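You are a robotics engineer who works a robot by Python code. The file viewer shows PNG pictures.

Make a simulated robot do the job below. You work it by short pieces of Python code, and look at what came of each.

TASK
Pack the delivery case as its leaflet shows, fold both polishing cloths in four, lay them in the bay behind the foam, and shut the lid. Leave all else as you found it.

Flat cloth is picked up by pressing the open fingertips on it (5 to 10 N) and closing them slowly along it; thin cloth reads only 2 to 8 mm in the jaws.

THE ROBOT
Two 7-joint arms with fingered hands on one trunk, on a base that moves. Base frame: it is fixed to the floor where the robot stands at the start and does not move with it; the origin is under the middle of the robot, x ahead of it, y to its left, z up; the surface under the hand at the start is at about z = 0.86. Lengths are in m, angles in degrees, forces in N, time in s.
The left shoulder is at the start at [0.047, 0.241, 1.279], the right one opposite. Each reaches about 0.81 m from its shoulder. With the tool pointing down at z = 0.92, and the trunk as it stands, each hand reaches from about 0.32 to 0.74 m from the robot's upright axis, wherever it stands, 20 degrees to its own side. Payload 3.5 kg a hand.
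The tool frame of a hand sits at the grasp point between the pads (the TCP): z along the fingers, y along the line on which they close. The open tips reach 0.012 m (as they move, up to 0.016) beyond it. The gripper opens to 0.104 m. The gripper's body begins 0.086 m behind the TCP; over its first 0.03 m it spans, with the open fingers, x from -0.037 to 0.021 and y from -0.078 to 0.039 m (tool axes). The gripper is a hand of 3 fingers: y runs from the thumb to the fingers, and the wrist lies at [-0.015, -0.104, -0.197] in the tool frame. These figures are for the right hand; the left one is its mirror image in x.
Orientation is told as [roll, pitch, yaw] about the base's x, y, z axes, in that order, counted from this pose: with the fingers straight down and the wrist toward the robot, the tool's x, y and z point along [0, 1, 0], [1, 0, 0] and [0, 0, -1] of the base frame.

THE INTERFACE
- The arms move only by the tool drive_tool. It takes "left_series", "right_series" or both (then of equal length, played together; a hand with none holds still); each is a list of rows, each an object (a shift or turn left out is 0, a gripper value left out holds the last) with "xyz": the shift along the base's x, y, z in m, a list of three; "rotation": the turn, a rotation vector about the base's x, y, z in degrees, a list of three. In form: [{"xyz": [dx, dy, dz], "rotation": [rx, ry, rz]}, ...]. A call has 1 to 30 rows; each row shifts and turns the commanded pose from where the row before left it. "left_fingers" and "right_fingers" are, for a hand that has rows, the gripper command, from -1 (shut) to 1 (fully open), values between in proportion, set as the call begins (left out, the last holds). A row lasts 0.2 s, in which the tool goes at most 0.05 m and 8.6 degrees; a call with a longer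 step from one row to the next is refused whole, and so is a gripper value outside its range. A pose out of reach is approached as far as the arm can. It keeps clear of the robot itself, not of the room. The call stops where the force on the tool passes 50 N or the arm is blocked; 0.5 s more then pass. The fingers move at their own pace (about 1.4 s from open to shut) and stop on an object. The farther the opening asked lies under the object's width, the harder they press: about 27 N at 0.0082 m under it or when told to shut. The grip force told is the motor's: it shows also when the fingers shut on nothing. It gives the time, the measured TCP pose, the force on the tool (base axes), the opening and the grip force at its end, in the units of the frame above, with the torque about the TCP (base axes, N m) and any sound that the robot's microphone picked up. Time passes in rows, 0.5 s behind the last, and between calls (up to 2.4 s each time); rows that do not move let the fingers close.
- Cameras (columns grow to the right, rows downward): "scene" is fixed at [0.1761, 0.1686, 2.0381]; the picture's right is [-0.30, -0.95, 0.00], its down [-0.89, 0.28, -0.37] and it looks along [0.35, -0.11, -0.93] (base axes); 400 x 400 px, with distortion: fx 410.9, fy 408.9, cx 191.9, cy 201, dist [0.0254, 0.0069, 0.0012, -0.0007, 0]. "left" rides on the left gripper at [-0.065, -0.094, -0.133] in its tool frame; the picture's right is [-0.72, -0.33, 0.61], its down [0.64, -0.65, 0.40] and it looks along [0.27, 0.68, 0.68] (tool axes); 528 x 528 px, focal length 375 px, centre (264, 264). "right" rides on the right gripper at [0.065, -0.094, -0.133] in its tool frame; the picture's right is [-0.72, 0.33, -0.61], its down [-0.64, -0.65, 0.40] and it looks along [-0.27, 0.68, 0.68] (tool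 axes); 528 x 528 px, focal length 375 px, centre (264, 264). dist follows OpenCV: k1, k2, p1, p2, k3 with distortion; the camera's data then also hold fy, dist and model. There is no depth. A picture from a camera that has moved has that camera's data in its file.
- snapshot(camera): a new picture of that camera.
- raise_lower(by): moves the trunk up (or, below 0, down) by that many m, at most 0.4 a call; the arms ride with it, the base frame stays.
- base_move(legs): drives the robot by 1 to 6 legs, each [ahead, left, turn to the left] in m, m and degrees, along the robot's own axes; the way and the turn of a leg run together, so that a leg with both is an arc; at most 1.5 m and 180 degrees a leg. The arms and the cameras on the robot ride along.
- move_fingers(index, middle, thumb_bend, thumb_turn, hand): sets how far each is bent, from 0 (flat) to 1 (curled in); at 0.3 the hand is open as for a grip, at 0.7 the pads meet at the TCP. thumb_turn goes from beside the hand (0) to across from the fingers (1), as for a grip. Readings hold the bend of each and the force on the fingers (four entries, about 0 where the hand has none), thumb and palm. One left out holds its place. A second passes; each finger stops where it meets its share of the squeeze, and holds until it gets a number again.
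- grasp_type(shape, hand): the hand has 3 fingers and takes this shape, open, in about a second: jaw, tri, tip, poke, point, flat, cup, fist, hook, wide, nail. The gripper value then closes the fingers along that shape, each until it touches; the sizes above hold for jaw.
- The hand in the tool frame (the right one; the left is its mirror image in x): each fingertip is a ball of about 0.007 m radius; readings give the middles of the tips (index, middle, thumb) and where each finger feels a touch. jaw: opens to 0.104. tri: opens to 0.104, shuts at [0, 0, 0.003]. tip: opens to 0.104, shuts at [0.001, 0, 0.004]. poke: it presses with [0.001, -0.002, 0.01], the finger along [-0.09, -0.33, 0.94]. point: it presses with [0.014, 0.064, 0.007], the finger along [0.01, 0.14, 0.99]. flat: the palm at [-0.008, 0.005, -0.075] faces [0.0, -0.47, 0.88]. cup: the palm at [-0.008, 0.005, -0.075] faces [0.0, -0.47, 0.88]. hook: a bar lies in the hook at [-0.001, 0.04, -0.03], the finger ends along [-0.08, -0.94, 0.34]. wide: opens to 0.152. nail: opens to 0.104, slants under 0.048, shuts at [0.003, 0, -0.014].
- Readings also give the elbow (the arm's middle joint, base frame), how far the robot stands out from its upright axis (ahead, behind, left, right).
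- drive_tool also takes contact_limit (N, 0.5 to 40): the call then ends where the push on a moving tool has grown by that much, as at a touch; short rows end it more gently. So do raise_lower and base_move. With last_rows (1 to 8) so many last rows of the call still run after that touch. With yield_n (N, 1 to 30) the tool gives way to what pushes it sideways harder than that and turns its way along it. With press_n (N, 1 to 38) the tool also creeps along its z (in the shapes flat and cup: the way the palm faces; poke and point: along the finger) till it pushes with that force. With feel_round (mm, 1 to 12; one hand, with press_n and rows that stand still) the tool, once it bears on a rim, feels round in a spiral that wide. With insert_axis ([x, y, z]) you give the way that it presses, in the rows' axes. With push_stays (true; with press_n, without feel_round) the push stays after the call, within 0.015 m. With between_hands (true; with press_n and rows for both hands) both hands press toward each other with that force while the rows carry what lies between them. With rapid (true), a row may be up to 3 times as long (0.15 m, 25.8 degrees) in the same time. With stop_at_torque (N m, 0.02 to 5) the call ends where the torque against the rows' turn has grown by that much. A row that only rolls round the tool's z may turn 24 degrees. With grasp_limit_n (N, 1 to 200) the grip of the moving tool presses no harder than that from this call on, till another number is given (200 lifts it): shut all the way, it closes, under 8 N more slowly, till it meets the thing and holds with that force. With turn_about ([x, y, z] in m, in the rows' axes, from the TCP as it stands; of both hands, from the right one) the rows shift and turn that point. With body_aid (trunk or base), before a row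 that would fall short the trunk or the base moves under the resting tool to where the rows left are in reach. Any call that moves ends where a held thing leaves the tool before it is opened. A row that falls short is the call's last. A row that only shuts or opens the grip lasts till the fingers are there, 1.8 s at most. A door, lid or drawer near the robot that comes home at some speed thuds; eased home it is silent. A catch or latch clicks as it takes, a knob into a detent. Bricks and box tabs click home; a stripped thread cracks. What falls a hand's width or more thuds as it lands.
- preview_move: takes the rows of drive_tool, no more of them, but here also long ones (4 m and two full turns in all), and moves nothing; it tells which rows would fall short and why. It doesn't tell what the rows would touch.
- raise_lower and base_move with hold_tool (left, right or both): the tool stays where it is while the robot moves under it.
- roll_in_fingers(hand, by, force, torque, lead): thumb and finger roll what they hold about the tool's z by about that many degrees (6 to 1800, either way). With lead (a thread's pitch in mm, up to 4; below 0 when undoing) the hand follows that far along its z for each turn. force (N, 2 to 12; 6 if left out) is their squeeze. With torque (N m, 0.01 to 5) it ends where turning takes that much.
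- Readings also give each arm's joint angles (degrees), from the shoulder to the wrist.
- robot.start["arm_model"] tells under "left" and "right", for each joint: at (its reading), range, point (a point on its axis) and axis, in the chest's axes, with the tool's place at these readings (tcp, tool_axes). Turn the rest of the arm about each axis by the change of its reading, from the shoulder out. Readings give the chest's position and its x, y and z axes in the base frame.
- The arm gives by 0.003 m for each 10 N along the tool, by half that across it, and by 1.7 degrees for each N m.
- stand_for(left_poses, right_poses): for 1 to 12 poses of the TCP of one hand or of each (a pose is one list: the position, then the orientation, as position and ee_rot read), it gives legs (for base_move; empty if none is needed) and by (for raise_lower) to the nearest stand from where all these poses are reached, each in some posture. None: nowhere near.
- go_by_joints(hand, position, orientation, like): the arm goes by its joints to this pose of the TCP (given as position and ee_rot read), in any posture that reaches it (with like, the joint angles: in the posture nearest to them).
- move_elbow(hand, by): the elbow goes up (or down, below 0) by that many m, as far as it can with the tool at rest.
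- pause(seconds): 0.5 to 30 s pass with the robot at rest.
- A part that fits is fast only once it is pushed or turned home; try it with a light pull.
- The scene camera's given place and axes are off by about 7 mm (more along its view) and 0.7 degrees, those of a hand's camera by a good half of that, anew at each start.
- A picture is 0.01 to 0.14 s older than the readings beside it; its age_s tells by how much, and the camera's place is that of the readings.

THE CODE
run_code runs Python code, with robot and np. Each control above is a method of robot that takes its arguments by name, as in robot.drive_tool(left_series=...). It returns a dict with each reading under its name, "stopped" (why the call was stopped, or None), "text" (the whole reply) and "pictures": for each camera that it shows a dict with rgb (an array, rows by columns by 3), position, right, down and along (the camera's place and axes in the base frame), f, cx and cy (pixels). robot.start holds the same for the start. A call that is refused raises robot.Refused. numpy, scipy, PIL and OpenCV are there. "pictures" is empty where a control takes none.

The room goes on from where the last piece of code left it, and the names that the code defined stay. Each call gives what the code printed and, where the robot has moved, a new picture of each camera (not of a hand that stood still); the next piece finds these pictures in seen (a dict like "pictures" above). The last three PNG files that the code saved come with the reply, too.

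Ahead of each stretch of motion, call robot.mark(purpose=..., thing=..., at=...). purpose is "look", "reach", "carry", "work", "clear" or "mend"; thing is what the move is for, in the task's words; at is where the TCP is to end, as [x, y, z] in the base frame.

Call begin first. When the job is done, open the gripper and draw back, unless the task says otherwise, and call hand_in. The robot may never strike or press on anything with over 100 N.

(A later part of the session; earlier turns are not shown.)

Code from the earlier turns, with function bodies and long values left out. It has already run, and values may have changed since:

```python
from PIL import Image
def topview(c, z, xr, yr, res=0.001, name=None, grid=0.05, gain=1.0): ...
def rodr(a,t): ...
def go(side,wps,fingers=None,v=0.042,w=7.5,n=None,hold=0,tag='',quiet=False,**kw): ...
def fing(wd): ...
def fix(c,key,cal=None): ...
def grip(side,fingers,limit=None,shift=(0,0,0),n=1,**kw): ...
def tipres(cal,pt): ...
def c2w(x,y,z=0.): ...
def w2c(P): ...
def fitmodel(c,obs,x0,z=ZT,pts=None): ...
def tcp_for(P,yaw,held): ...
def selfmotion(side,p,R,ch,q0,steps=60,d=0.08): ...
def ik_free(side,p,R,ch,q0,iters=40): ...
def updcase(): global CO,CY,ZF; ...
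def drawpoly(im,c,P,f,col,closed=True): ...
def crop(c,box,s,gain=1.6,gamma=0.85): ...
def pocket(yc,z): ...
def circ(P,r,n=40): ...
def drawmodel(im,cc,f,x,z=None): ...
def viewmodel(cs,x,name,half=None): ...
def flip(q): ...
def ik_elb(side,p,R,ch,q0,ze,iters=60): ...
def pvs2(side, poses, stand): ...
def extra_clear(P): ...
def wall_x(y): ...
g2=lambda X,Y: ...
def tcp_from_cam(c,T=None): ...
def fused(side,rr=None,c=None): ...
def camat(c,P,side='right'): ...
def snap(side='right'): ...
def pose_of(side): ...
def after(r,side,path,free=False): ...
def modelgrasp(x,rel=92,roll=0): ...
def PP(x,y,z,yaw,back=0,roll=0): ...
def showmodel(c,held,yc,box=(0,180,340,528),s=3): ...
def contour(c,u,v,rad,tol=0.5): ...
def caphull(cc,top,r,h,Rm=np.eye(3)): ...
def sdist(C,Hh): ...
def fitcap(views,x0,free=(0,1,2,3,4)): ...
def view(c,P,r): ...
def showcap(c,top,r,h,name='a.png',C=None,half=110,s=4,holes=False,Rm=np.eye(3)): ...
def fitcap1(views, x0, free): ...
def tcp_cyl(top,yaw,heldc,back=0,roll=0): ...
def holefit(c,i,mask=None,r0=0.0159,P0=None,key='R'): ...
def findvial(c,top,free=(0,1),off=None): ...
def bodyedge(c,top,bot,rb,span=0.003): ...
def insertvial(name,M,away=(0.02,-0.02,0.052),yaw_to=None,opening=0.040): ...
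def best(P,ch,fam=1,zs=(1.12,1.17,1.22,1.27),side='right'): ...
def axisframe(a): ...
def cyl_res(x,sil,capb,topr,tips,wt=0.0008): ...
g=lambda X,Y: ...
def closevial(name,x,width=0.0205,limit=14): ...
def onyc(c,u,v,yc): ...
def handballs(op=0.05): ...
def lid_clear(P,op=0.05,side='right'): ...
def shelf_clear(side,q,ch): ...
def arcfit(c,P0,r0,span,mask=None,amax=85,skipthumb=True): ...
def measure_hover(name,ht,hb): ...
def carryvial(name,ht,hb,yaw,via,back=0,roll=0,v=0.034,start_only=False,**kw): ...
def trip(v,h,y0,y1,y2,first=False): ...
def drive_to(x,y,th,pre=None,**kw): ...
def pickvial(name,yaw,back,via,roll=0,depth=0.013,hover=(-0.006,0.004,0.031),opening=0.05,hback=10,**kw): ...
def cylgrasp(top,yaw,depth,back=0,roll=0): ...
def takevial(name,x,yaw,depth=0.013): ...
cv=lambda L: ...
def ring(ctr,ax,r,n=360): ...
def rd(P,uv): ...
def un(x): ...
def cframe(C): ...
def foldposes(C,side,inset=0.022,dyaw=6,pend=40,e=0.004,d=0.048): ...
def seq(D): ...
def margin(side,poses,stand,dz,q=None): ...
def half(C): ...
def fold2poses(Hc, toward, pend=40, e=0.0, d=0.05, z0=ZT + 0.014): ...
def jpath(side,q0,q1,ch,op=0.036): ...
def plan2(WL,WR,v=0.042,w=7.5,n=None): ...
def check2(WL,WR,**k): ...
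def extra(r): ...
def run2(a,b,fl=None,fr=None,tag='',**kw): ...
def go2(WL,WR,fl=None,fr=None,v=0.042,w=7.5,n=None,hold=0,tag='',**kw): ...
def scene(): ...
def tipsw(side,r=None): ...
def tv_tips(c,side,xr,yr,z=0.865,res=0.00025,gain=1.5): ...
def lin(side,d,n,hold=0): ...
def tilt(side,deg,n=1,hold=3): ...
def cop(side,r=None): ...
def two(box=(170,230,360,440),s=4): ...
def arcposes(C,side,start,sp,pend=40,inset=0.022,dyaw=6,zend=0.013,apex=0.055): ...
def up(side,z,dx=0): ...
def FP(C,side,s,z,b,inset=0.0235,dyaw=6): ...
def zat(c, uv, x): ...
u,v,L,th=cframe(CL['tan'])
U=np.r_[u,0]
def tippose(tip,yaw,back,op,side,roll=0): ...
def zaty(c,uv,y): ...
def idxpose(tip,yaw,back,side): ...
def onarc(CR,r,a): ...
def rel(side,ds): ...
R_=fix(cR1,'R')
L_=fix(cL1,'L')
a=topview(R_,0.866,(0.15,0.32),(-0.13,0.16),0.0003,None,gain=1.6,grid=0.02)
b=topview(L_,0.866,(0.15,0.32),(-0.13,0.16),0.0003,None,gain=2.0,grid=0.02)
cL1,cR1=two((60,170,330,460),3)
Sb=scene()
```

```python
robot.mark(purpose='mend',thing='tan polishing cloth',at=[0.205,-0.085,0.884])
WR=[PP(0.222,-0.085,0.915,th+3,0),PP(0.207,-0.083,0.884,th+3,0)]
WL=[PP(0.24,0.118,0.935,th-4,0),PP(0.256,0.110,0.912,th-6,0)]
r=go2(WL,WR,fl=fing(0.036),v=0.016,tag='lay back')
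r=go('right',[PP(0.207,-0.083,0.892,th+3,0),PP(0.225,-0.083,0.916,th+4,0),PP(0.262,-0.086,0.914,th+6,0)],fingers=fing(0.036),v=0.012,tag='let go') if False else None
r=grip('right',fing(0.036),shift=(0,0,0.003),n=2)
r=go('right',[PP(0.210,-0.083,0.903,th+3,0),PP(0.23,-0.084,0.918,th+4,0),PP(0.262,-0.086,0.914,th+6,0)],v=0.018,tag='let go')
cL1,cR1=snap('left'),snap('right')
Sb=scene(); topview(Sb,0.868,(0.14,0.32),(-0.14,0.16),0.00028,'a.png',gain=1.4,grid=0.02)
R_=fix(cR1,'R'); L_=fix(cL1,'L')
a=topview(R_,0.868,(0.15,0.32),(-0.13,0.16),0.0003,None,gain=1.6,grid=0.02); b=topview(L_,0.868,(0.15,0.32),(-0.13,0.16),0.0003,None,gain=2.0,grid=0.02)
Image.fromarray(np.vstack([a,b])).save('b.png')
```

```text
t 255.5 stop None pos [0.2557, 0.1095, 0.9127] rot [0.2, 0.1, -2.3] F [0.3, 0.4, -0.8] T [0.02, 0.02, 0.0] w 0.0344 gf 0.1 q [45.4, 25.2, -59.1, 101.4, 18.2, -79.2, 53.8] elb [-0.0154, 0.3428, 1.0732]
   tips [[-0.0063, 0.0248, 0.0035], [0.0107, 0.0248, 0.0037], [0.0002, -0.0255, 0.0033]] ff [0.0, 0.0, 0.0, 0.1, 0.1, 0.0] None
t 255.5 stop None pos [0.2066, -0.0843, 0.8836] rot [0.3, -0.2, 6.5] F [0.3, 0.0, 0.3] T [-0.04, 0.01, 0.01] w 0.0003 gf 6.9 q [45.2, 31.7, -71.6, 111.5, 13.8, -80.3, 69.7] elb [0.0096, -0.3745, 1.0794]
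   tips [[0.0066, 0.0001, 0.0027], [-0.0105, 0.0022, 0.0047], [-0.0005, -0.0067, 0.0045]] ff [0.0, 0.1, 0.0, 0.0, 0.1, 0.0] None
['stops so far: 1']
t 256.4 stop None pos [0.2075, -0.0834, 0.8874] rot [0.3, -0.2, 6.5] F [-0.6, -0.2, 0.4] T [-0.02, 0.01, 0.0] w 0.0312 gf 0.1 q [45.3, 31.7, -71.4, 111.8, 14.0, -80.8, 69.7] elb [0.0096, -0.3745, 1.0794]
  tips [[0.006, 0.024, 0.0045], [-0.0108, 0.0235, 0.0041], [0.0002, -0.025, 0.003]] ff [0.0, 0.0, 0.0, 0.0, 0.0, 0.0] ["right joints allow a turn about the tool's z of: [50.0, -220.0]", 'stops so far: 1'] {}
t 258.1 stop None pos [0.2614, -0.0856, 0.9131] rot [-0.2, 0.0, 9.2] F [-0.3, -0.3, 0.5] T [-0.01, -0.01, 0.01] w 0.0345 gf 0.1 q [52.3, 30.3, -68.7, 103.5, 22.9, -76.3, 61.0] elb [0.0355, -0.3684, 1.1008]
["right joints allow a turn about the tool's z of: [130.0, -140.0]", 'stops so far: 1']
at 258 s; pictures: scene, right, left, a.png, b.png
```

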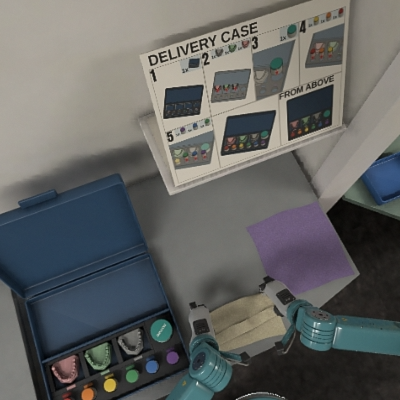

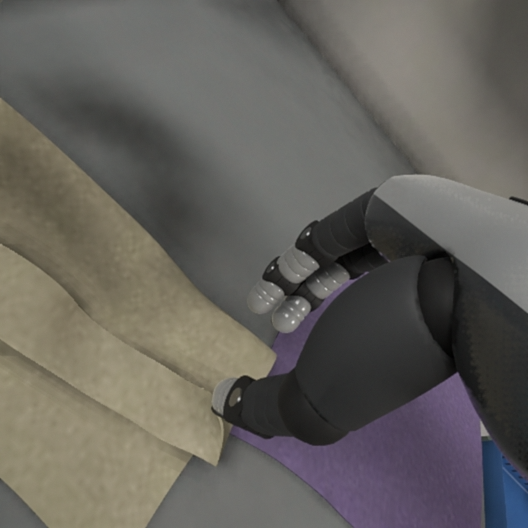

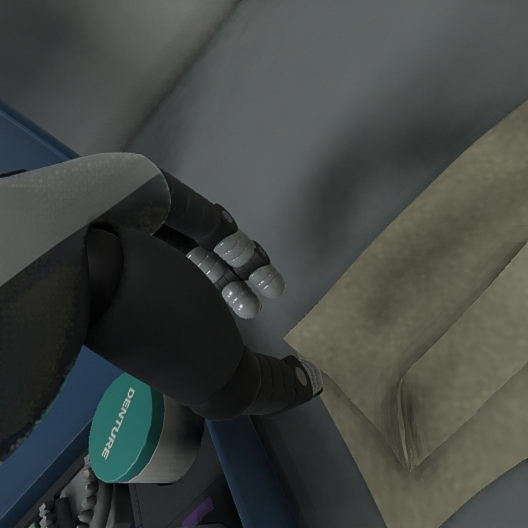

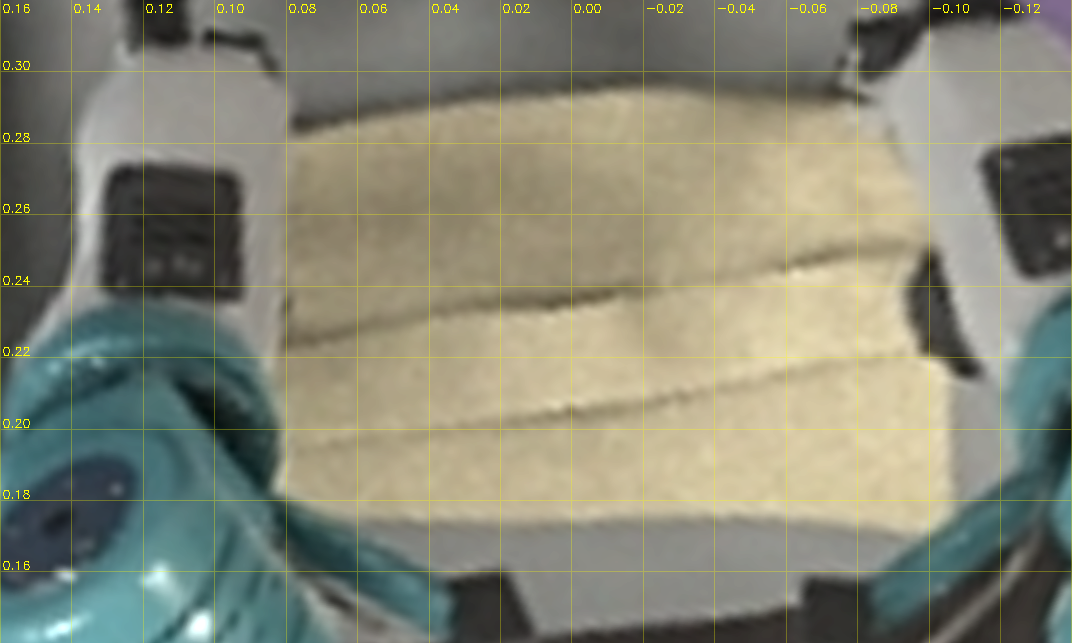

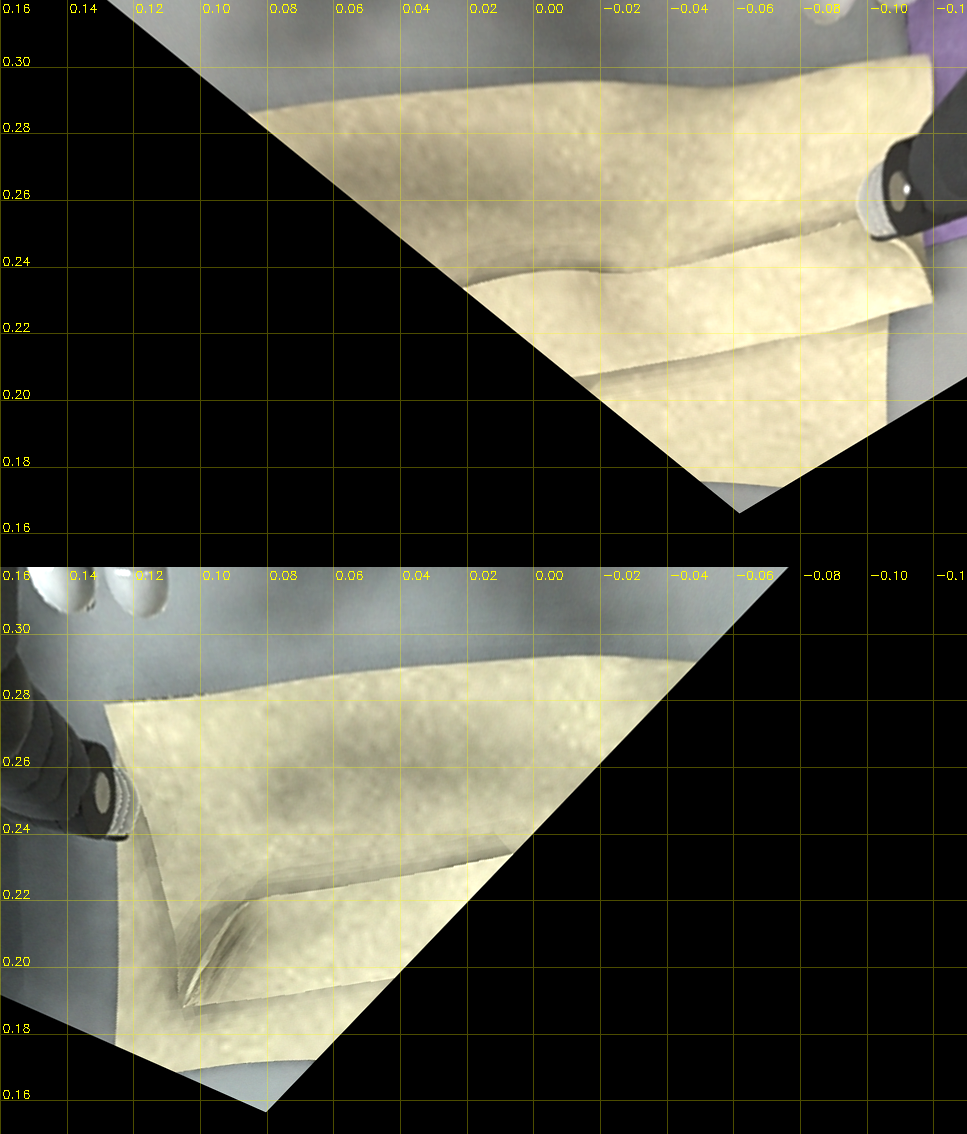

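```python
def pinch2(PL,PR,shift,tag,press=7,close=True,op=None):
    # come down onto the cloth, press, close slowly
    up_=lambda P,z:(P[0]+np.array([0,0,z]),P[1])
    a,b=plan2([up_(PL,0.016),PL],[up_(PR,0.016),PR],v=0.016,w=6)
    r=run2(a,b,fl=None if op is None else fing(op),fr=None if op is None else fing(op),tag='down '+tag)
    r=run2(lin('left',[0,0,-0.003],1,4),lin('right',[0,0,-0.003],1,4),tag='press '+tag,press_n=press); print('cop',cop('left'),cop('right'))
    return r
robot.mark(purpose='mend',thing='tan polishing cloth',at=[0.271,-0.083,0.875])
r=pinch2(PP(0.2545,0.099,0.882,th-4,-0.3),PP(0.271,-0.083,0.882,th+6,0),None,'spine tan')
cL1,cR1=two((170,230,360,440),4)
```

```text
t 259.4 stop None pos [0.2528, 0.099, 0.8828] rot [0.0, 0.1, -0.3] F [0.5, -0.1, 1.0] T [-0.01, 0.01, 0.01] w 0.0344 gf 0.0 q [43.9, 22.9, -61.8, 97.4, 14.4, -76.6, 57.6] elb [-0.0244, 0.3373, 1.068]
   tips [[-0.0063, 0.0248, 0.0035], [0.0107, 0.0248, 0.0037], [0.0002, -0.0255, 0.0033]] ff [0.0, 0.0, 0.0, 0.1, 0.0, 0.0] None
t 259.4 stop None pos [0.2713, -0.0819, 0.8828] rot [-0.2, 0.0, 9.2] F [0.5, 0.1, 0.2] T [0.0, -0.02, -0.01] w 0.0345 gf 0.0 q [50.3, 28.1, -69.7, 96.9, 20.3, -71.1, 60.5] elb [0.0314, -0.3551, 1.0874]
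   tips [[0.0063, 0.0251, 0.0039], [-0.0112, 0.0256, 0.0037], [-0.0002, -0.0261, 0.0033]] ff [0.1, 0.0, 0.0, 0.0, 0.0, 0.0] None
['stops so far: 1']
t 260.9 stop None pos [0.2543, 0.0978, 0.8738] rot [-0.1, 0.2, -0.3] F [0.4, 0.1, 6.2] T [0.03, 0.2, -0.01] w 0.0346 gf 0.1 q [43.2, 22.5, -62.0, 95.8, 13.7, -74.9, 57.6] elb [-0.0235, 0.3321, 1.0621]
   tips [[-0.0063, 0.0248, 0.0035], [0.0107, 0.0248, 0.0037], [0.0002, -0.0255, 0.0033]] ff [0.0, 0.0, 0.1, 0.0, 0.0, 0.0] [-0.35, 0.11, 2.36]
t 260.9 stop None pos [0.27, -0.0836, 0.8733] rot [-0.1, 0.1, 9.2] F [-2.1, -0.2, 5.4] T [-0.04, 0.17, -0.02] w 0.0355 gf 0.1 q [49.7, 27.7, -69.8, 95.7, 19.8, -69.9, 60.4] elb [0.0287, -0.3514, 1.0888]
   tips [[0.0063, 0.0251, 0.0039], [-0.0112, 0.0256, 0.0037], [-0.0002, -0.0261, 0.0033]] ff [0.1, 0.0, 0.0, 0.0, 0.0, 0.0] [-0.49, -0.03, 5.62]
['stops so far: 1']
cop [ 0.0117 -0.0832] [-0.0022 -0.03  ]
at 261 s; pictures: scene, right, left, a.png
```

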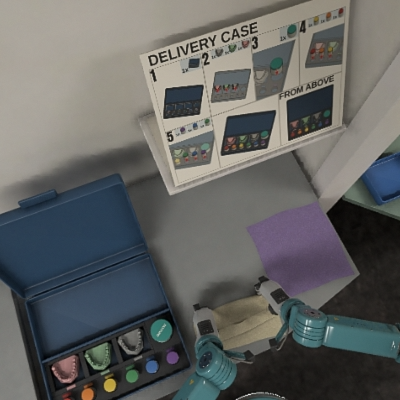

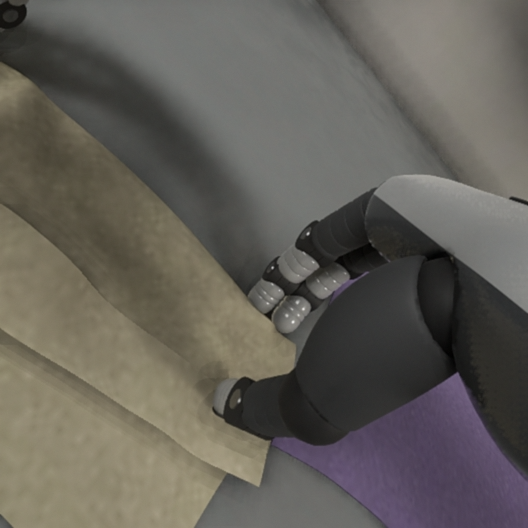

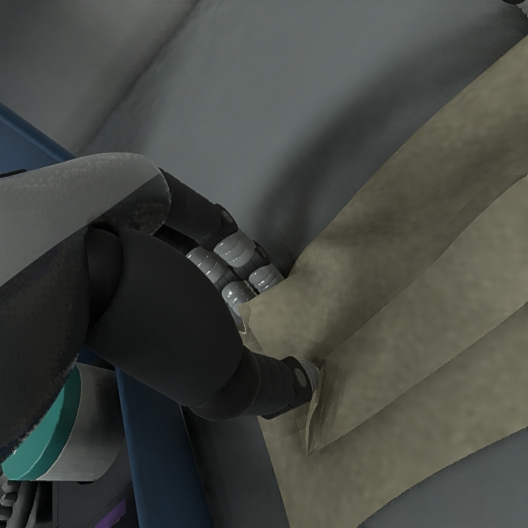

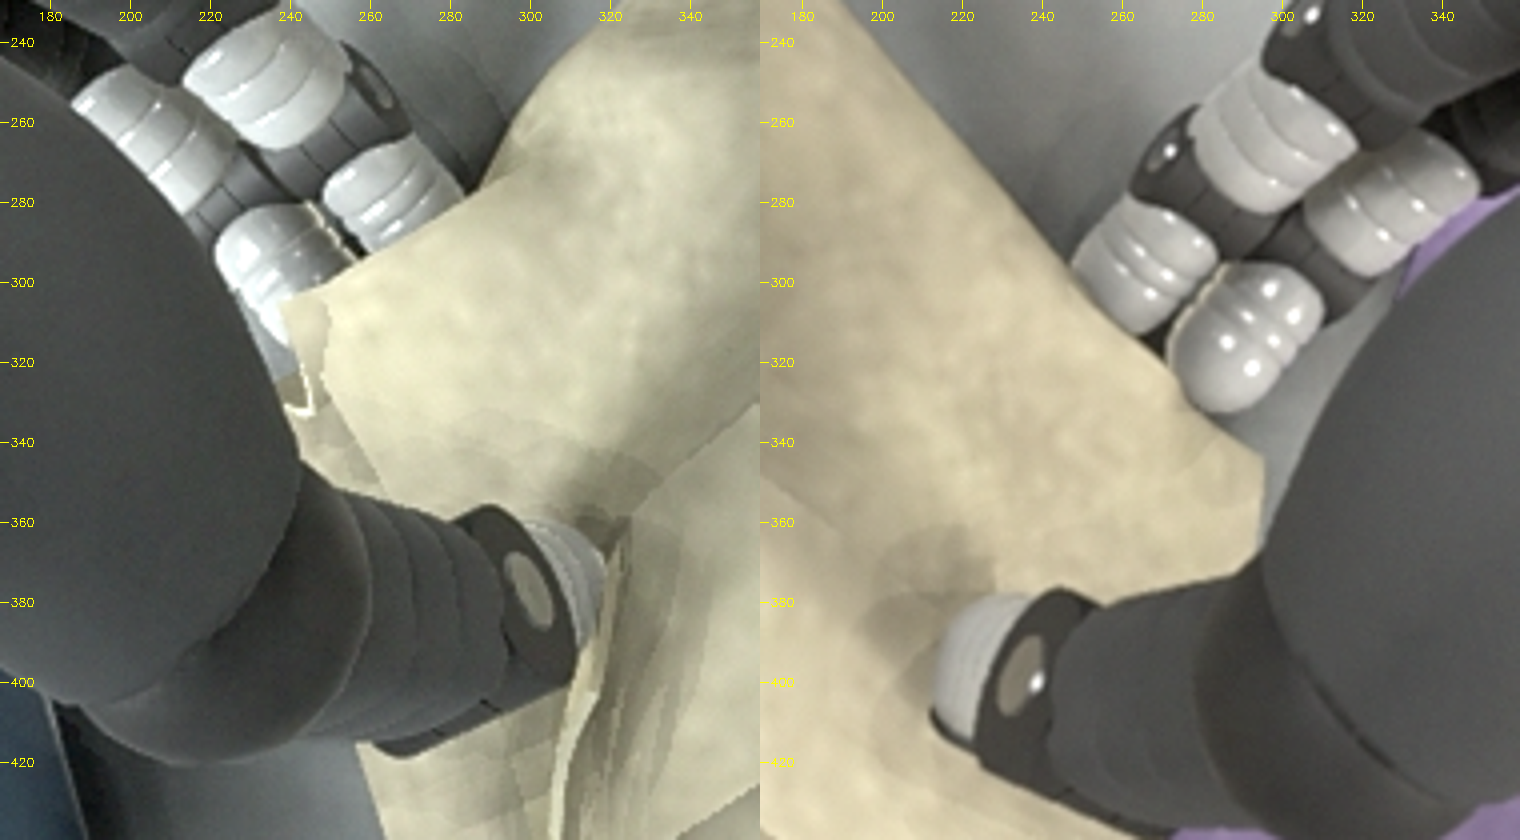

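```python
def shut2(dL,dR,tiltdeg=0.5,press=6,n=5,hold=5,tag='pinch'):
    a=[(p,rodr(R[:,0],np.radians(tiltdeg))@R) for p,R in lin('left',dL,n,hold)]; b=[(p,rodr(R[:,0],np.radians(tiltdeg))@R) for p,R in lin('right',dR,n,hold)]
    return run2(a,b,fl=-1,fr=-1,tag=tag,press_n=press,grasp_limit_n=7)
r=shut2(-0.012*U,-0.012*U,tag='pinch spine')
cL1,cR1=two((120,200,380,460),3)
Sb=scene(); topview(Sb,0.868,(0.14,0.32),(-0.14,0.16),0.00028,'b.png',gain=1.4,grid=0.02);
```

```text
t 263.3 stop None pos [0.2414, 0.0978, 0.874] rot [-0.1, 0.4, -0.4] F [1.3, -0.9, 5.4] T [-0.04, 0.01, 0.03] w 0.0 gf 6.8 q [42.2, 23.3, -62.1, 98.5, 13.2, -76.6, 58.3] elb [-0.0278, 0.3383, 1.061]
   tips [[-0.006, 0.0042, 0.0053], [0.0099, 0.0044, 0.0039], [-0.0005, -0.0115, 0.004]] ff [0.0, 0.1, 0.0, 0.1, 0.0, 0.0] [0.87, -0.47, 6.07]
t 263.3 stop None pos [0.2599, -0.0835, 0.8745] rot [0.0, 0.0, 9.8] F [-0.8, 1.4, 6.2] T [0.0, 0.06, -0.04] w 0.0 gf 7.2 q [48.6, 28.8, -69.9, 98.6, 19.0, -70.8, 61.2] elb [0.022, -0.3592, 1.0849]
   tips [[0.0059, 0.0032, 0.0043], [-0.0117, 0.0088, 0.0047], [-0.0015, -0.0118, 0.0024]] ff [0.1, 0.1, 0.2, 0.1, 0.1, 0.0] [0.53, 0.72, 5.98]
['stops so far: 1']
at 263 s; pictures: scene, right, left, a.png, b.png
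```

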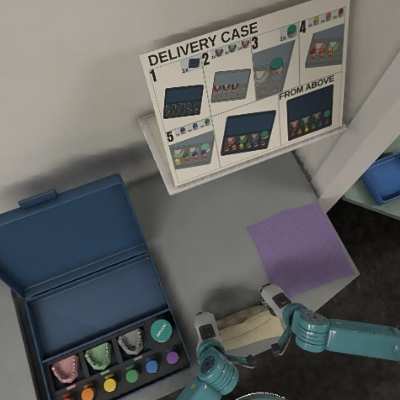

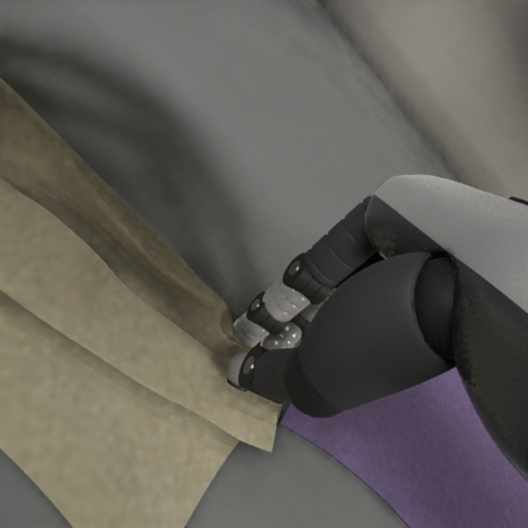

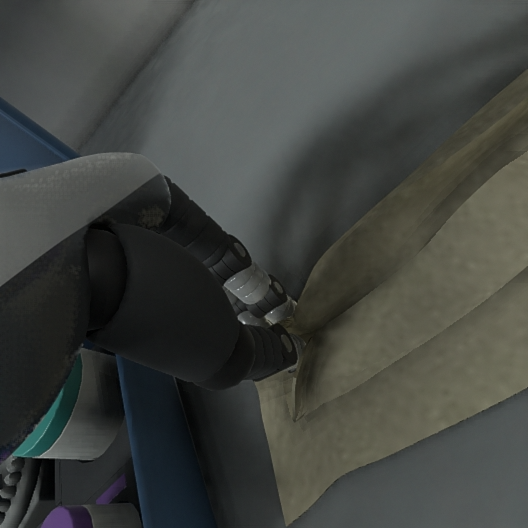

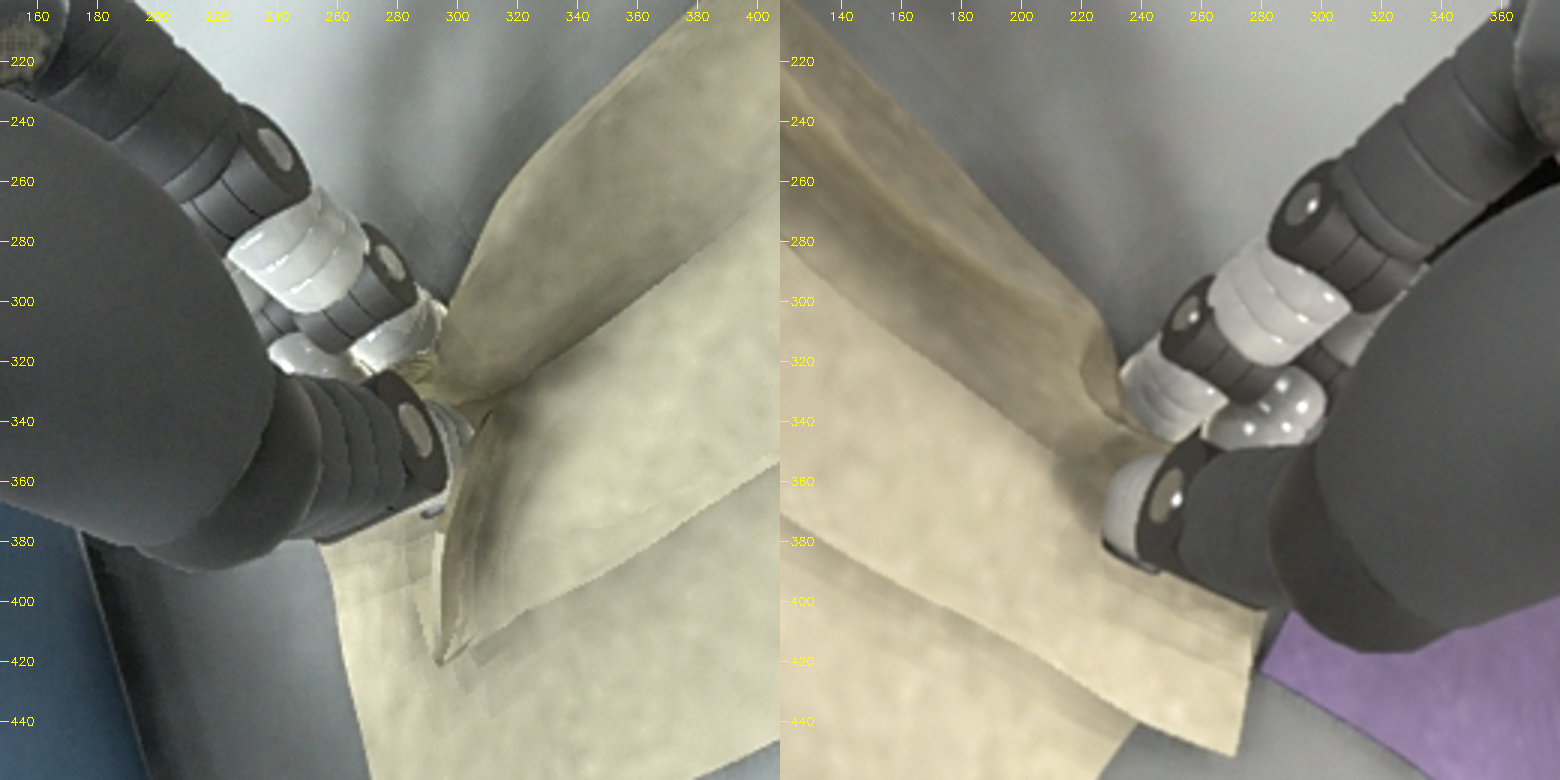

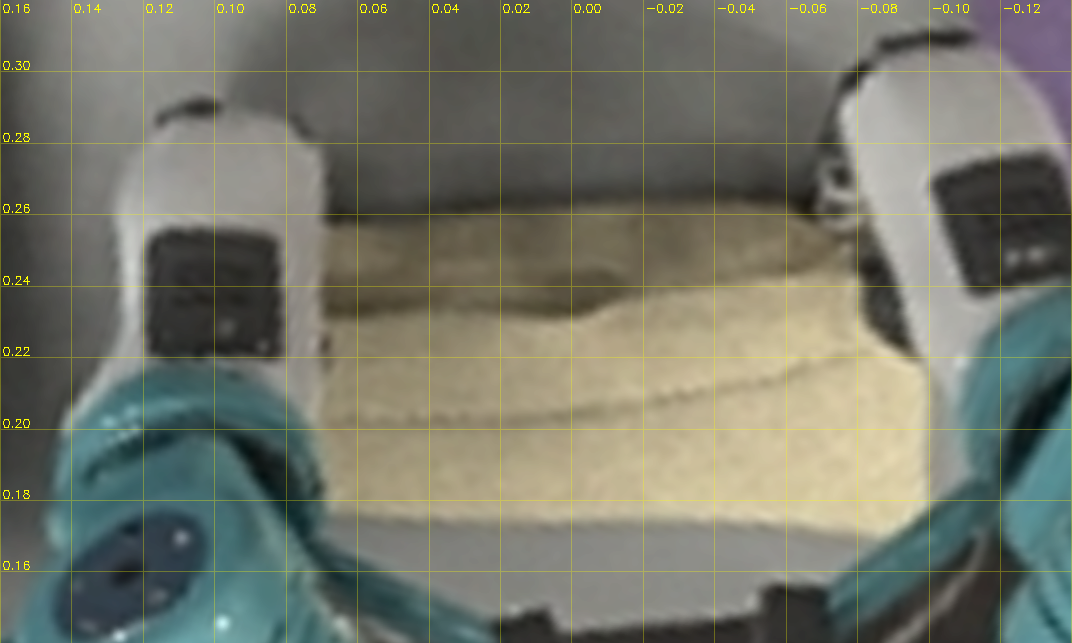

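```python
ds=[(0,-0.0005,0.012),(0.0,-0.001,0.06),(0.015,-0.001,0.125)]
r=go2(rel('left',ds),rel('right',ds),v=0.018,tag='hang tan')
cL1,cR1=snap('left'),snap('right')
Image.fromarray(np.hstack([crop(cL1,(200,150,528,528),2,2.0,0.8)[0],crop(cR1,(0,150,328,528),2,1.5,0.85)[0]])).save('a.png')
```

```text
t 265.7 stop None pos [0.2561, 0.0991, 0.9968] rot [0.0, 0.7, -0.4] F [-0.5, -1.1, -0.8] T [-0.02, 0.0, 0.0] w 0.0 gf 7.0 q [53.4, 22.5, -55.5, 107.1, 24.4, -93.4, 54.7] elb [0.0109, 0.3367, 1.1007]
   tips [[-0.0057, 0.004, 0.0035], [0.0096, 0.0041, 0.0036], [0.001, -0.0122, 0.0043]] ff [0.0, 0.0, 0.0, 0.0, 0.0, 0.0] None
t 265.7 stop None pos [0.2744, -0.0827, 0.9957] rot [0.1, 0.5, 9.8] F [-0.7, 0.8, -0.6] T [0.01, -0.01, 0.01] w 0.0 gf 7.1 q [59.7, 29.1, -62.8, 106.8, 31.9, -86.0, 57.0] elb [0.0606, -0.3587, 1.1333]
   tips [[0.0059, 0.0032, 0.0043], [-0.0103, 0.0069, 0.0036], [-0.0015, -0.0118, 0.0024]] ff [0.0, 0.0, 0.0, 0.0, 0.0, 0.1] None
['stops so far: 1']
at 266 s; pictures: scene, right, left, a.png
```

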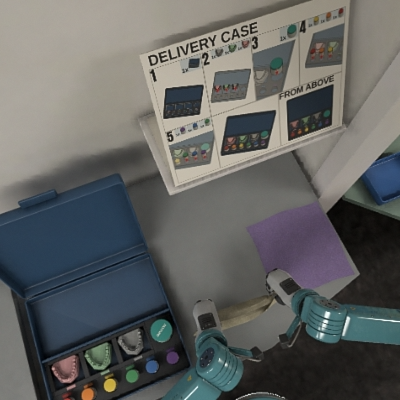

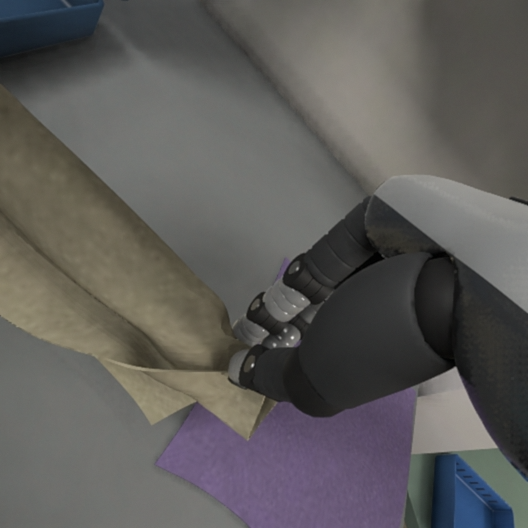

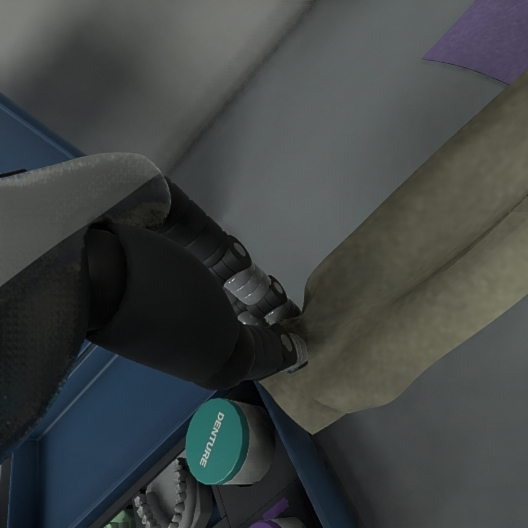

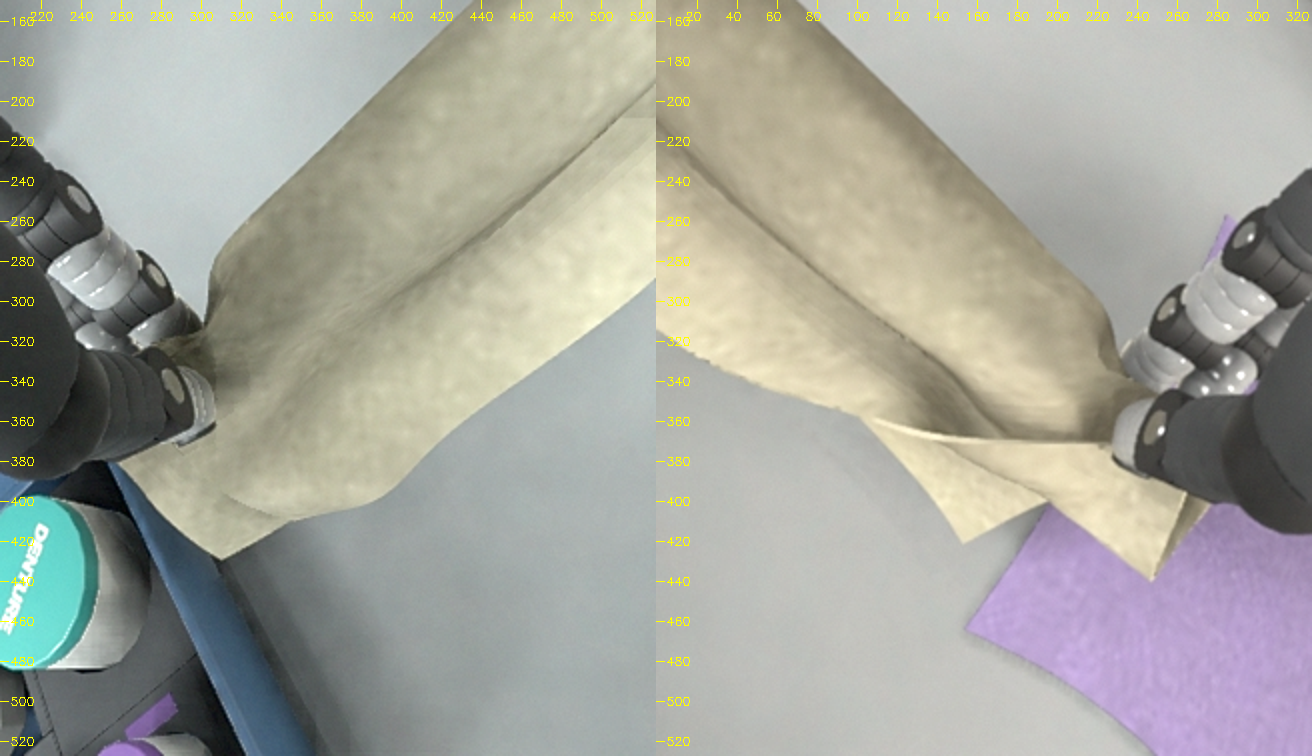

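```python
def both(c,z,half,yawc,back,dy=5):
    uu=np.array([np.cos(np.radians(yawc)),np.sin(np.radians(yawc))]); vv=np.array([-uu[1],uu[0]]); c=np.array(c)
    return PP(*(c+half*vv),z,yawc-dy,back),PP(*(c-half*vv),z,yawc+dy,back)
pl,pr=pose_of('left')[0],pose_of('right')[0]; hs=np.linalg.norm(pl-pr)/2-0.0005; print(hs)
K=[((0.225,0.018),0.992,4,0),((0.197,0.023),0.982,3.6,0),((0.205,0.0235),0.967,3.6,0),((0.235,0.0255),0.945,3.6,-3),((0.272,0.028),0.912,3.6,-8),((0.296,0.0295),0.886,3.6,-12)]
W=[both(c,z,hs,y,b) for c,z,y,b in K]; WL=[w[0] for w in W]; WR=[w[1] for w in W]
print(check2(WL,WR,v=0.014,w=4)[1][0])
robot.mark(purpose='work',thing='tan polishing cloth',at=WR[-1][0].tolist())
r=go2(WL,WR,v=0.014,w=4,tag='lay half tan')
cL1,cR1=two((60,200,380,528),2)
Sb=scene(); topview(Sb,0.868,(0.14,0.36),(-0.14,0.18),0.0003,'b.png',gain=1.4,grid=0.02);
```

```text
0.0904857558166604
every row is in reach
t 270.4 stop None pos [0.2894, 0.1188, 0.8842] rot [0.0, 12.1, -1.4] F [-0.5, -0.1, 0.7] T [0.03, 0.02, 0.03] w 0.0 gf 6.8 q [51.3, 17.4, -56.2, 78.9, 29.7, -77.6, 42.6] elb [0.0106, 0.3097, 1.0899]
   tips [[-0.0056, 0.0029, 0.004], [0.0096, 0.0041, 0.0036], [0.001, -0.0122, 0.0043]] ff [0.1, 0.1, 0.0, 0.0, 0.0, 0.0] None
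t 270.4 stop None pos [0.3019, -0.0601, 0.886] rot [-0.1, 12.0, 8.3] F [0.4, -0.2, 0.1] T [0.02, -0.01, -0.03] w 0.0 gf 7.4 q [57.3, 16.9, -65.9, 76.6, 34.5, -74.6, 48.7] elb [0.0663, -0.2978, 1.1075]
   tips [[0.0059, 0.0032, 0.0043], [-0.0103, 0.0069, 0.0036], [-0.0015, -0.0118, 0.0024]] ff [0.1, 0.0, 0.0, 0.0, 0.0, 0.0] None
['stops so far: 1']
at 270 s; pictures: scene, right, left, a.png, b.png
```

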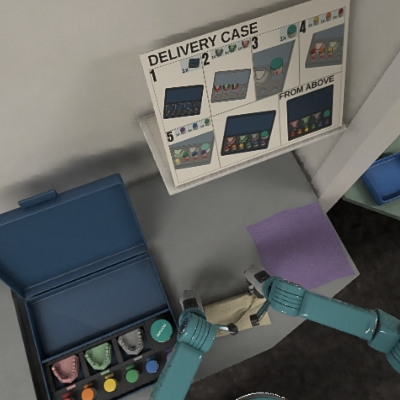

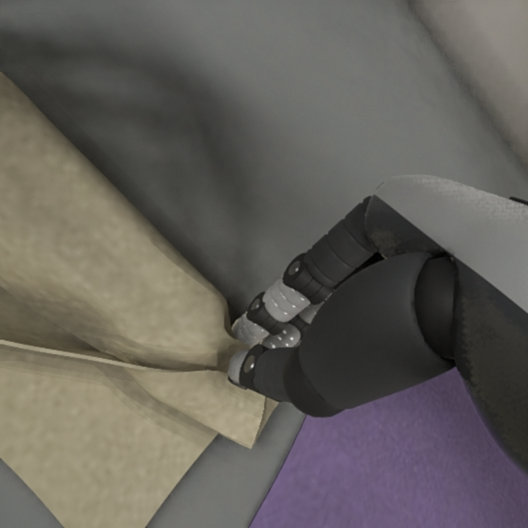

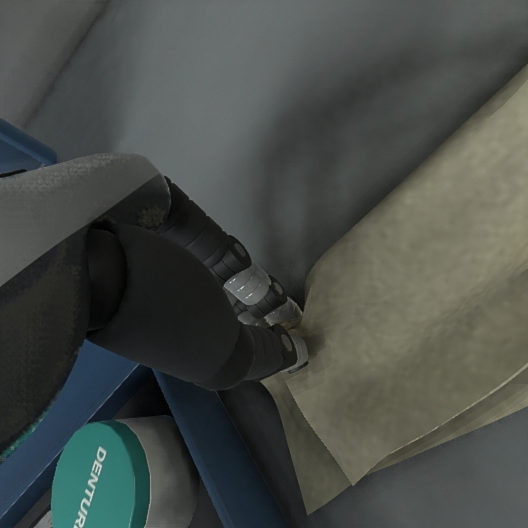

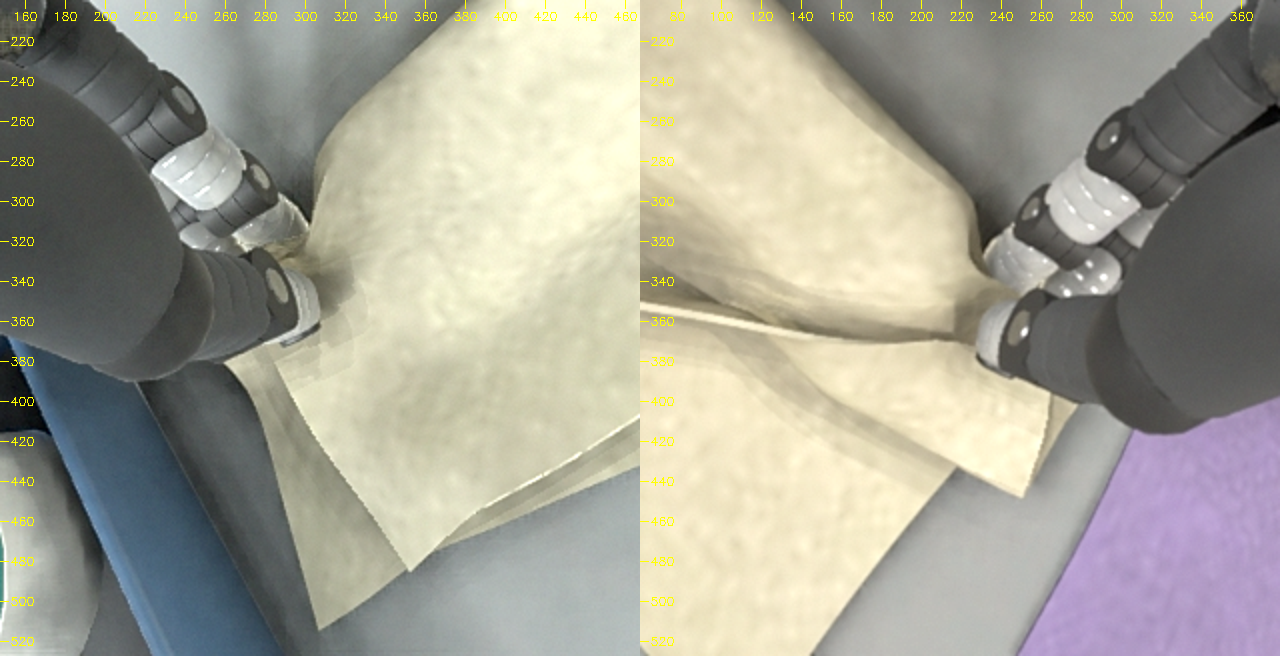

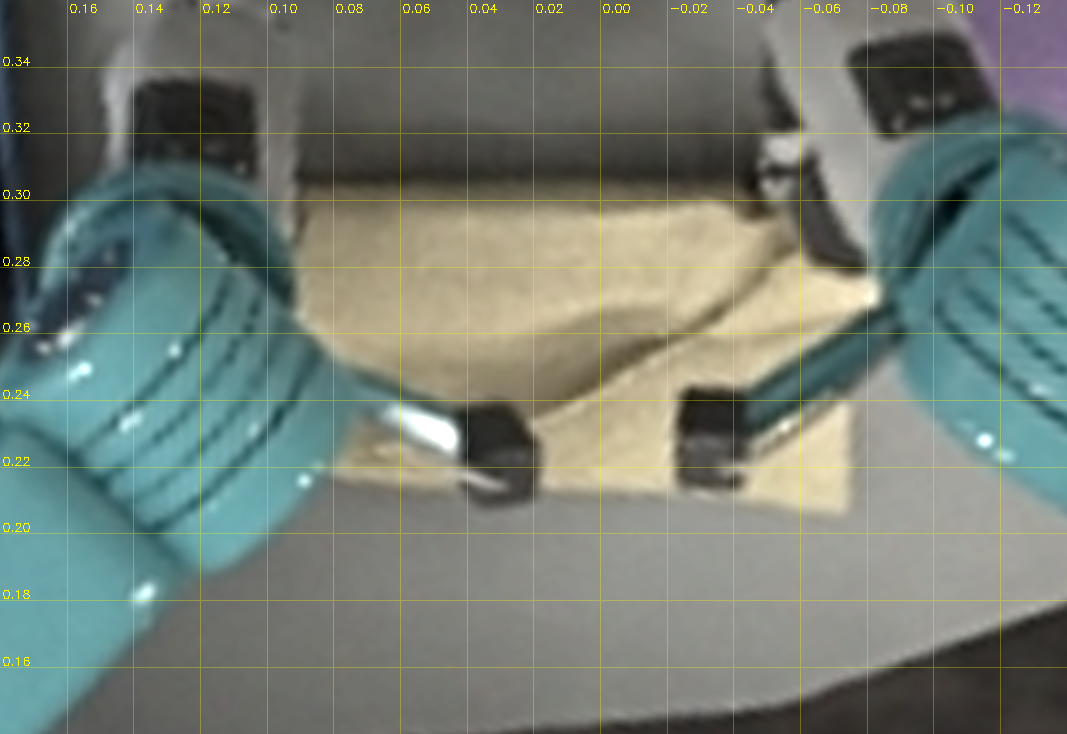

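```python
robot.mark(purpose='clear',thing='tan polishing cloth',at=[0.31,-0.06,0.93])
r=run2(lin('left',0.002*U+[0,0,0.002],1,3),lin('right',0.002*U+[0,0,0.002],1,3),fl=fing(0.04),fr=fing(0.04),tag='open')
cL1,cR1=two((60,200,380,528),2)
```

```text
t 271.5 stop None pos [0.2913, 0.1192, 0.8864] rot [0.0, 12.1, -1.4] F [-0.5, 0.3, 0.1] T [0.04, 0.0, 0.04] w 0.0383 gf 0.1 q [51.7, 17.2, -56.0, 78.5, 30.0, -77.7, 42.4] elb [0.0125, 0.3089, 1.0927]
   tips [[-0.0065, 0.0271, 0.0042], [0.0105, 0.0273, 0.0041], [-0.0002, -0.0287, 0.0026]] ff [0.0, 0.0, 0.1, 0.0, 0.1, 0.0] [0.19, -0.2, -0.13]
t 271.5 stop None pos [0.3044, -0.0604, 0.8863] rot [-0.1, 12.0, 8.3] F [-0.2, 0.1, 0.8] T [0.0, -0.01, -0.03] w 0.0392 gf 0.0 q [57.6, 16.7, -65.8, 76.2, 34.6, -74.7, 48.5] elb [0.0639, -0.2974, 1.1091]
   tips [[0.0061, 0.028, 0.0047], [-0.0114, 0.0271, 0.0038], [0.0001, -0.0273, 0.0035]] ff [0.0, 0.0, 0.1, 0.0, 0.0, 0.1] [0.05, 0.09, -0.42]
['stops so far: 1']
at 271 s; pictures: scene, right, left, a.png
```

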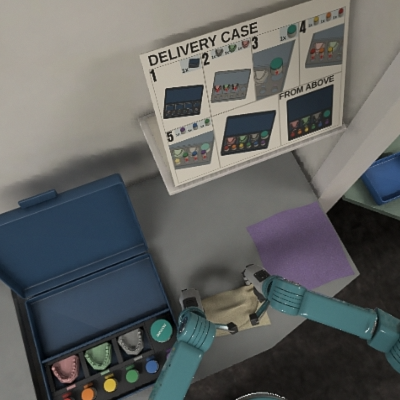

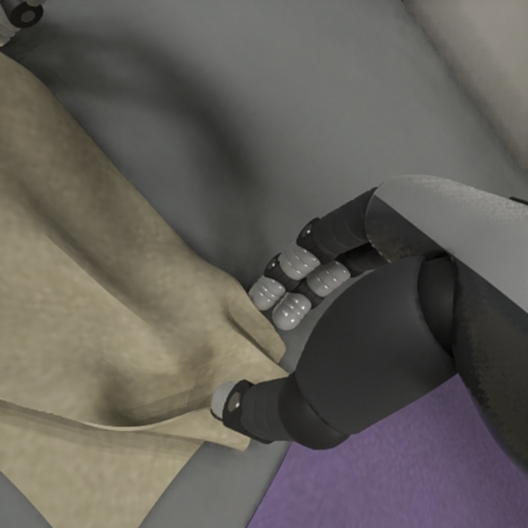

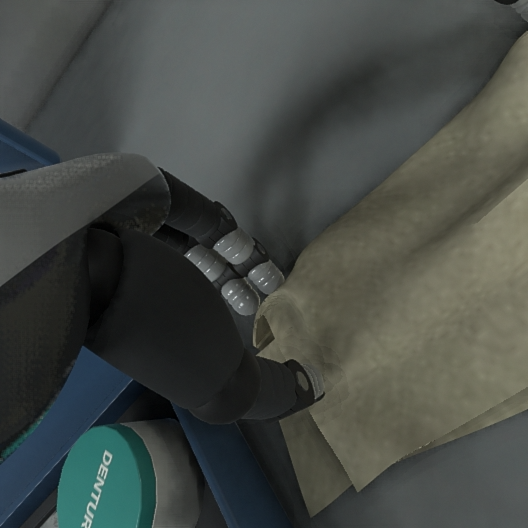

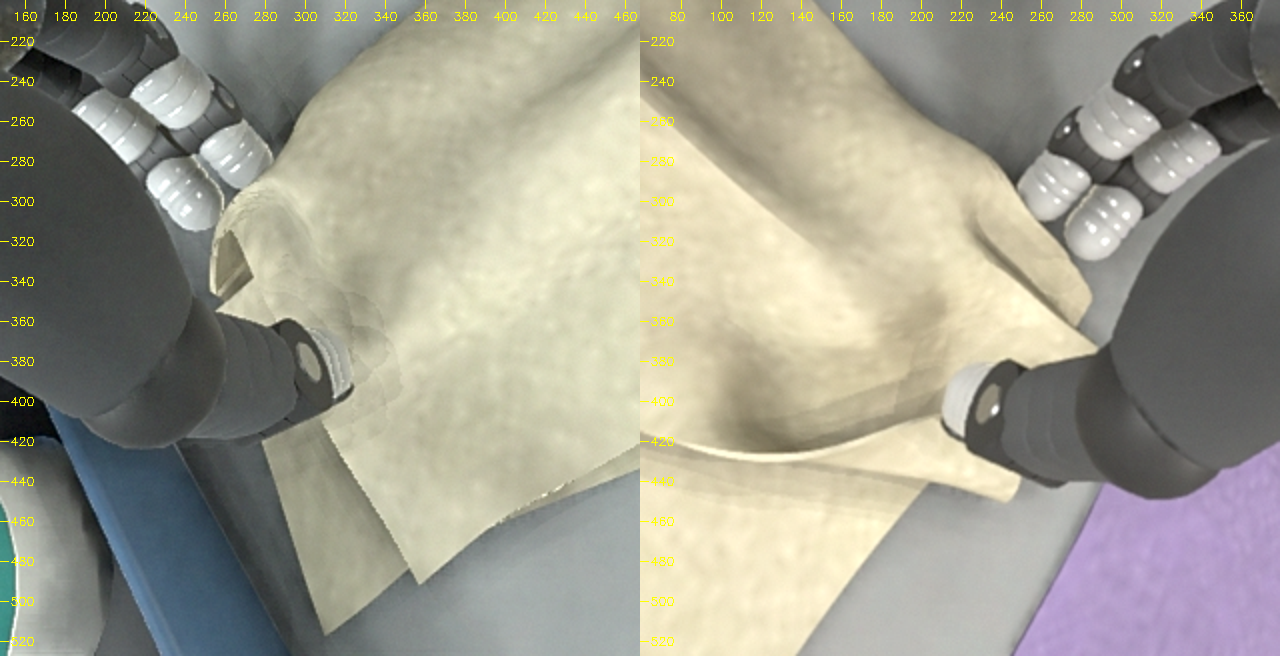

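```python
r=go2(rel('left',[(0.002,0,0.02),(0.0,0.012,0.06)]),rel('right',[(-0.002,0,0.016),(-0.014,0.006,0.05)]),v=0.016,tag='rise')
cL1,cR1=snap('left'),snap('right')
def views(xr,yr,z=0.866,res=0.00032,names=('a.png','b.png')):
    global Sb,R_,L_
    Sb=scene(); topview(Sb,z,xr,yr,res,names[0],gain=1.4,grid=0.02)
    R_=fix(snap('right'),'R'); L_=fix(snap('left'),'L')
    a=topview(R_,z,xr,yr,res,None,gain=1.6,grid=0.02); b=topview(L_,z,xr,yr,res,None,gain=2.0,grid=0.02)
    Image.fromarray(np.vstack([a,b]) if a.shape[1]>a.shape[0] else np.hstack([b,a])).save(names[1])
views((0.18,0.35),(-0.13,0.18))
```

```text
t 272.8 stop None pos [0.2915, 0.1305, 0.9472] rot [0.0, 12.0, -1.4] F [0.2, -0.6, 0.7] T [0.01, -0.04, 0.0] w 0.0383 gf 0.1 q [56.0, 20.4, -54.1, 85.9, 34.6, -85.8, 42.7] elb [0.0246, 0.3259, 1.11]
   tips [[-0.0065, 0.0271, 0.0042], [0.0105, 0.0273, 0.0041], [-0.0002, -0.0287, 0.0026]] ff [0.0, 0.0, 0.0, 0.0, 0.0, 0.0] None
t 272.8 stop None pos [0.2895, -0.0673, 0.9358] rot [-0.1, 11.9, 8.3] F [0.1, 0.0, -0.8] T [-0.03, 0.0, 0.01] w 0.04 gf 0.1 q [60.4, 20.8, -64.7, 86.9, 37.8, -82.7, 51.2] elb [0.0712, -0.3195, 1.1258]
   tips [[0.0061, 0.028, 0.0047], [-0.0114, 0.0271, 0.0038], [0.0001, -0.0273, 0.0035]] ff [0.1, 0.0, 0.0, 0.0, 0.0, 0.0] None
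['stops so far: 1']
at 273 s; pictures: scene, right, left, a.png, b.png
```

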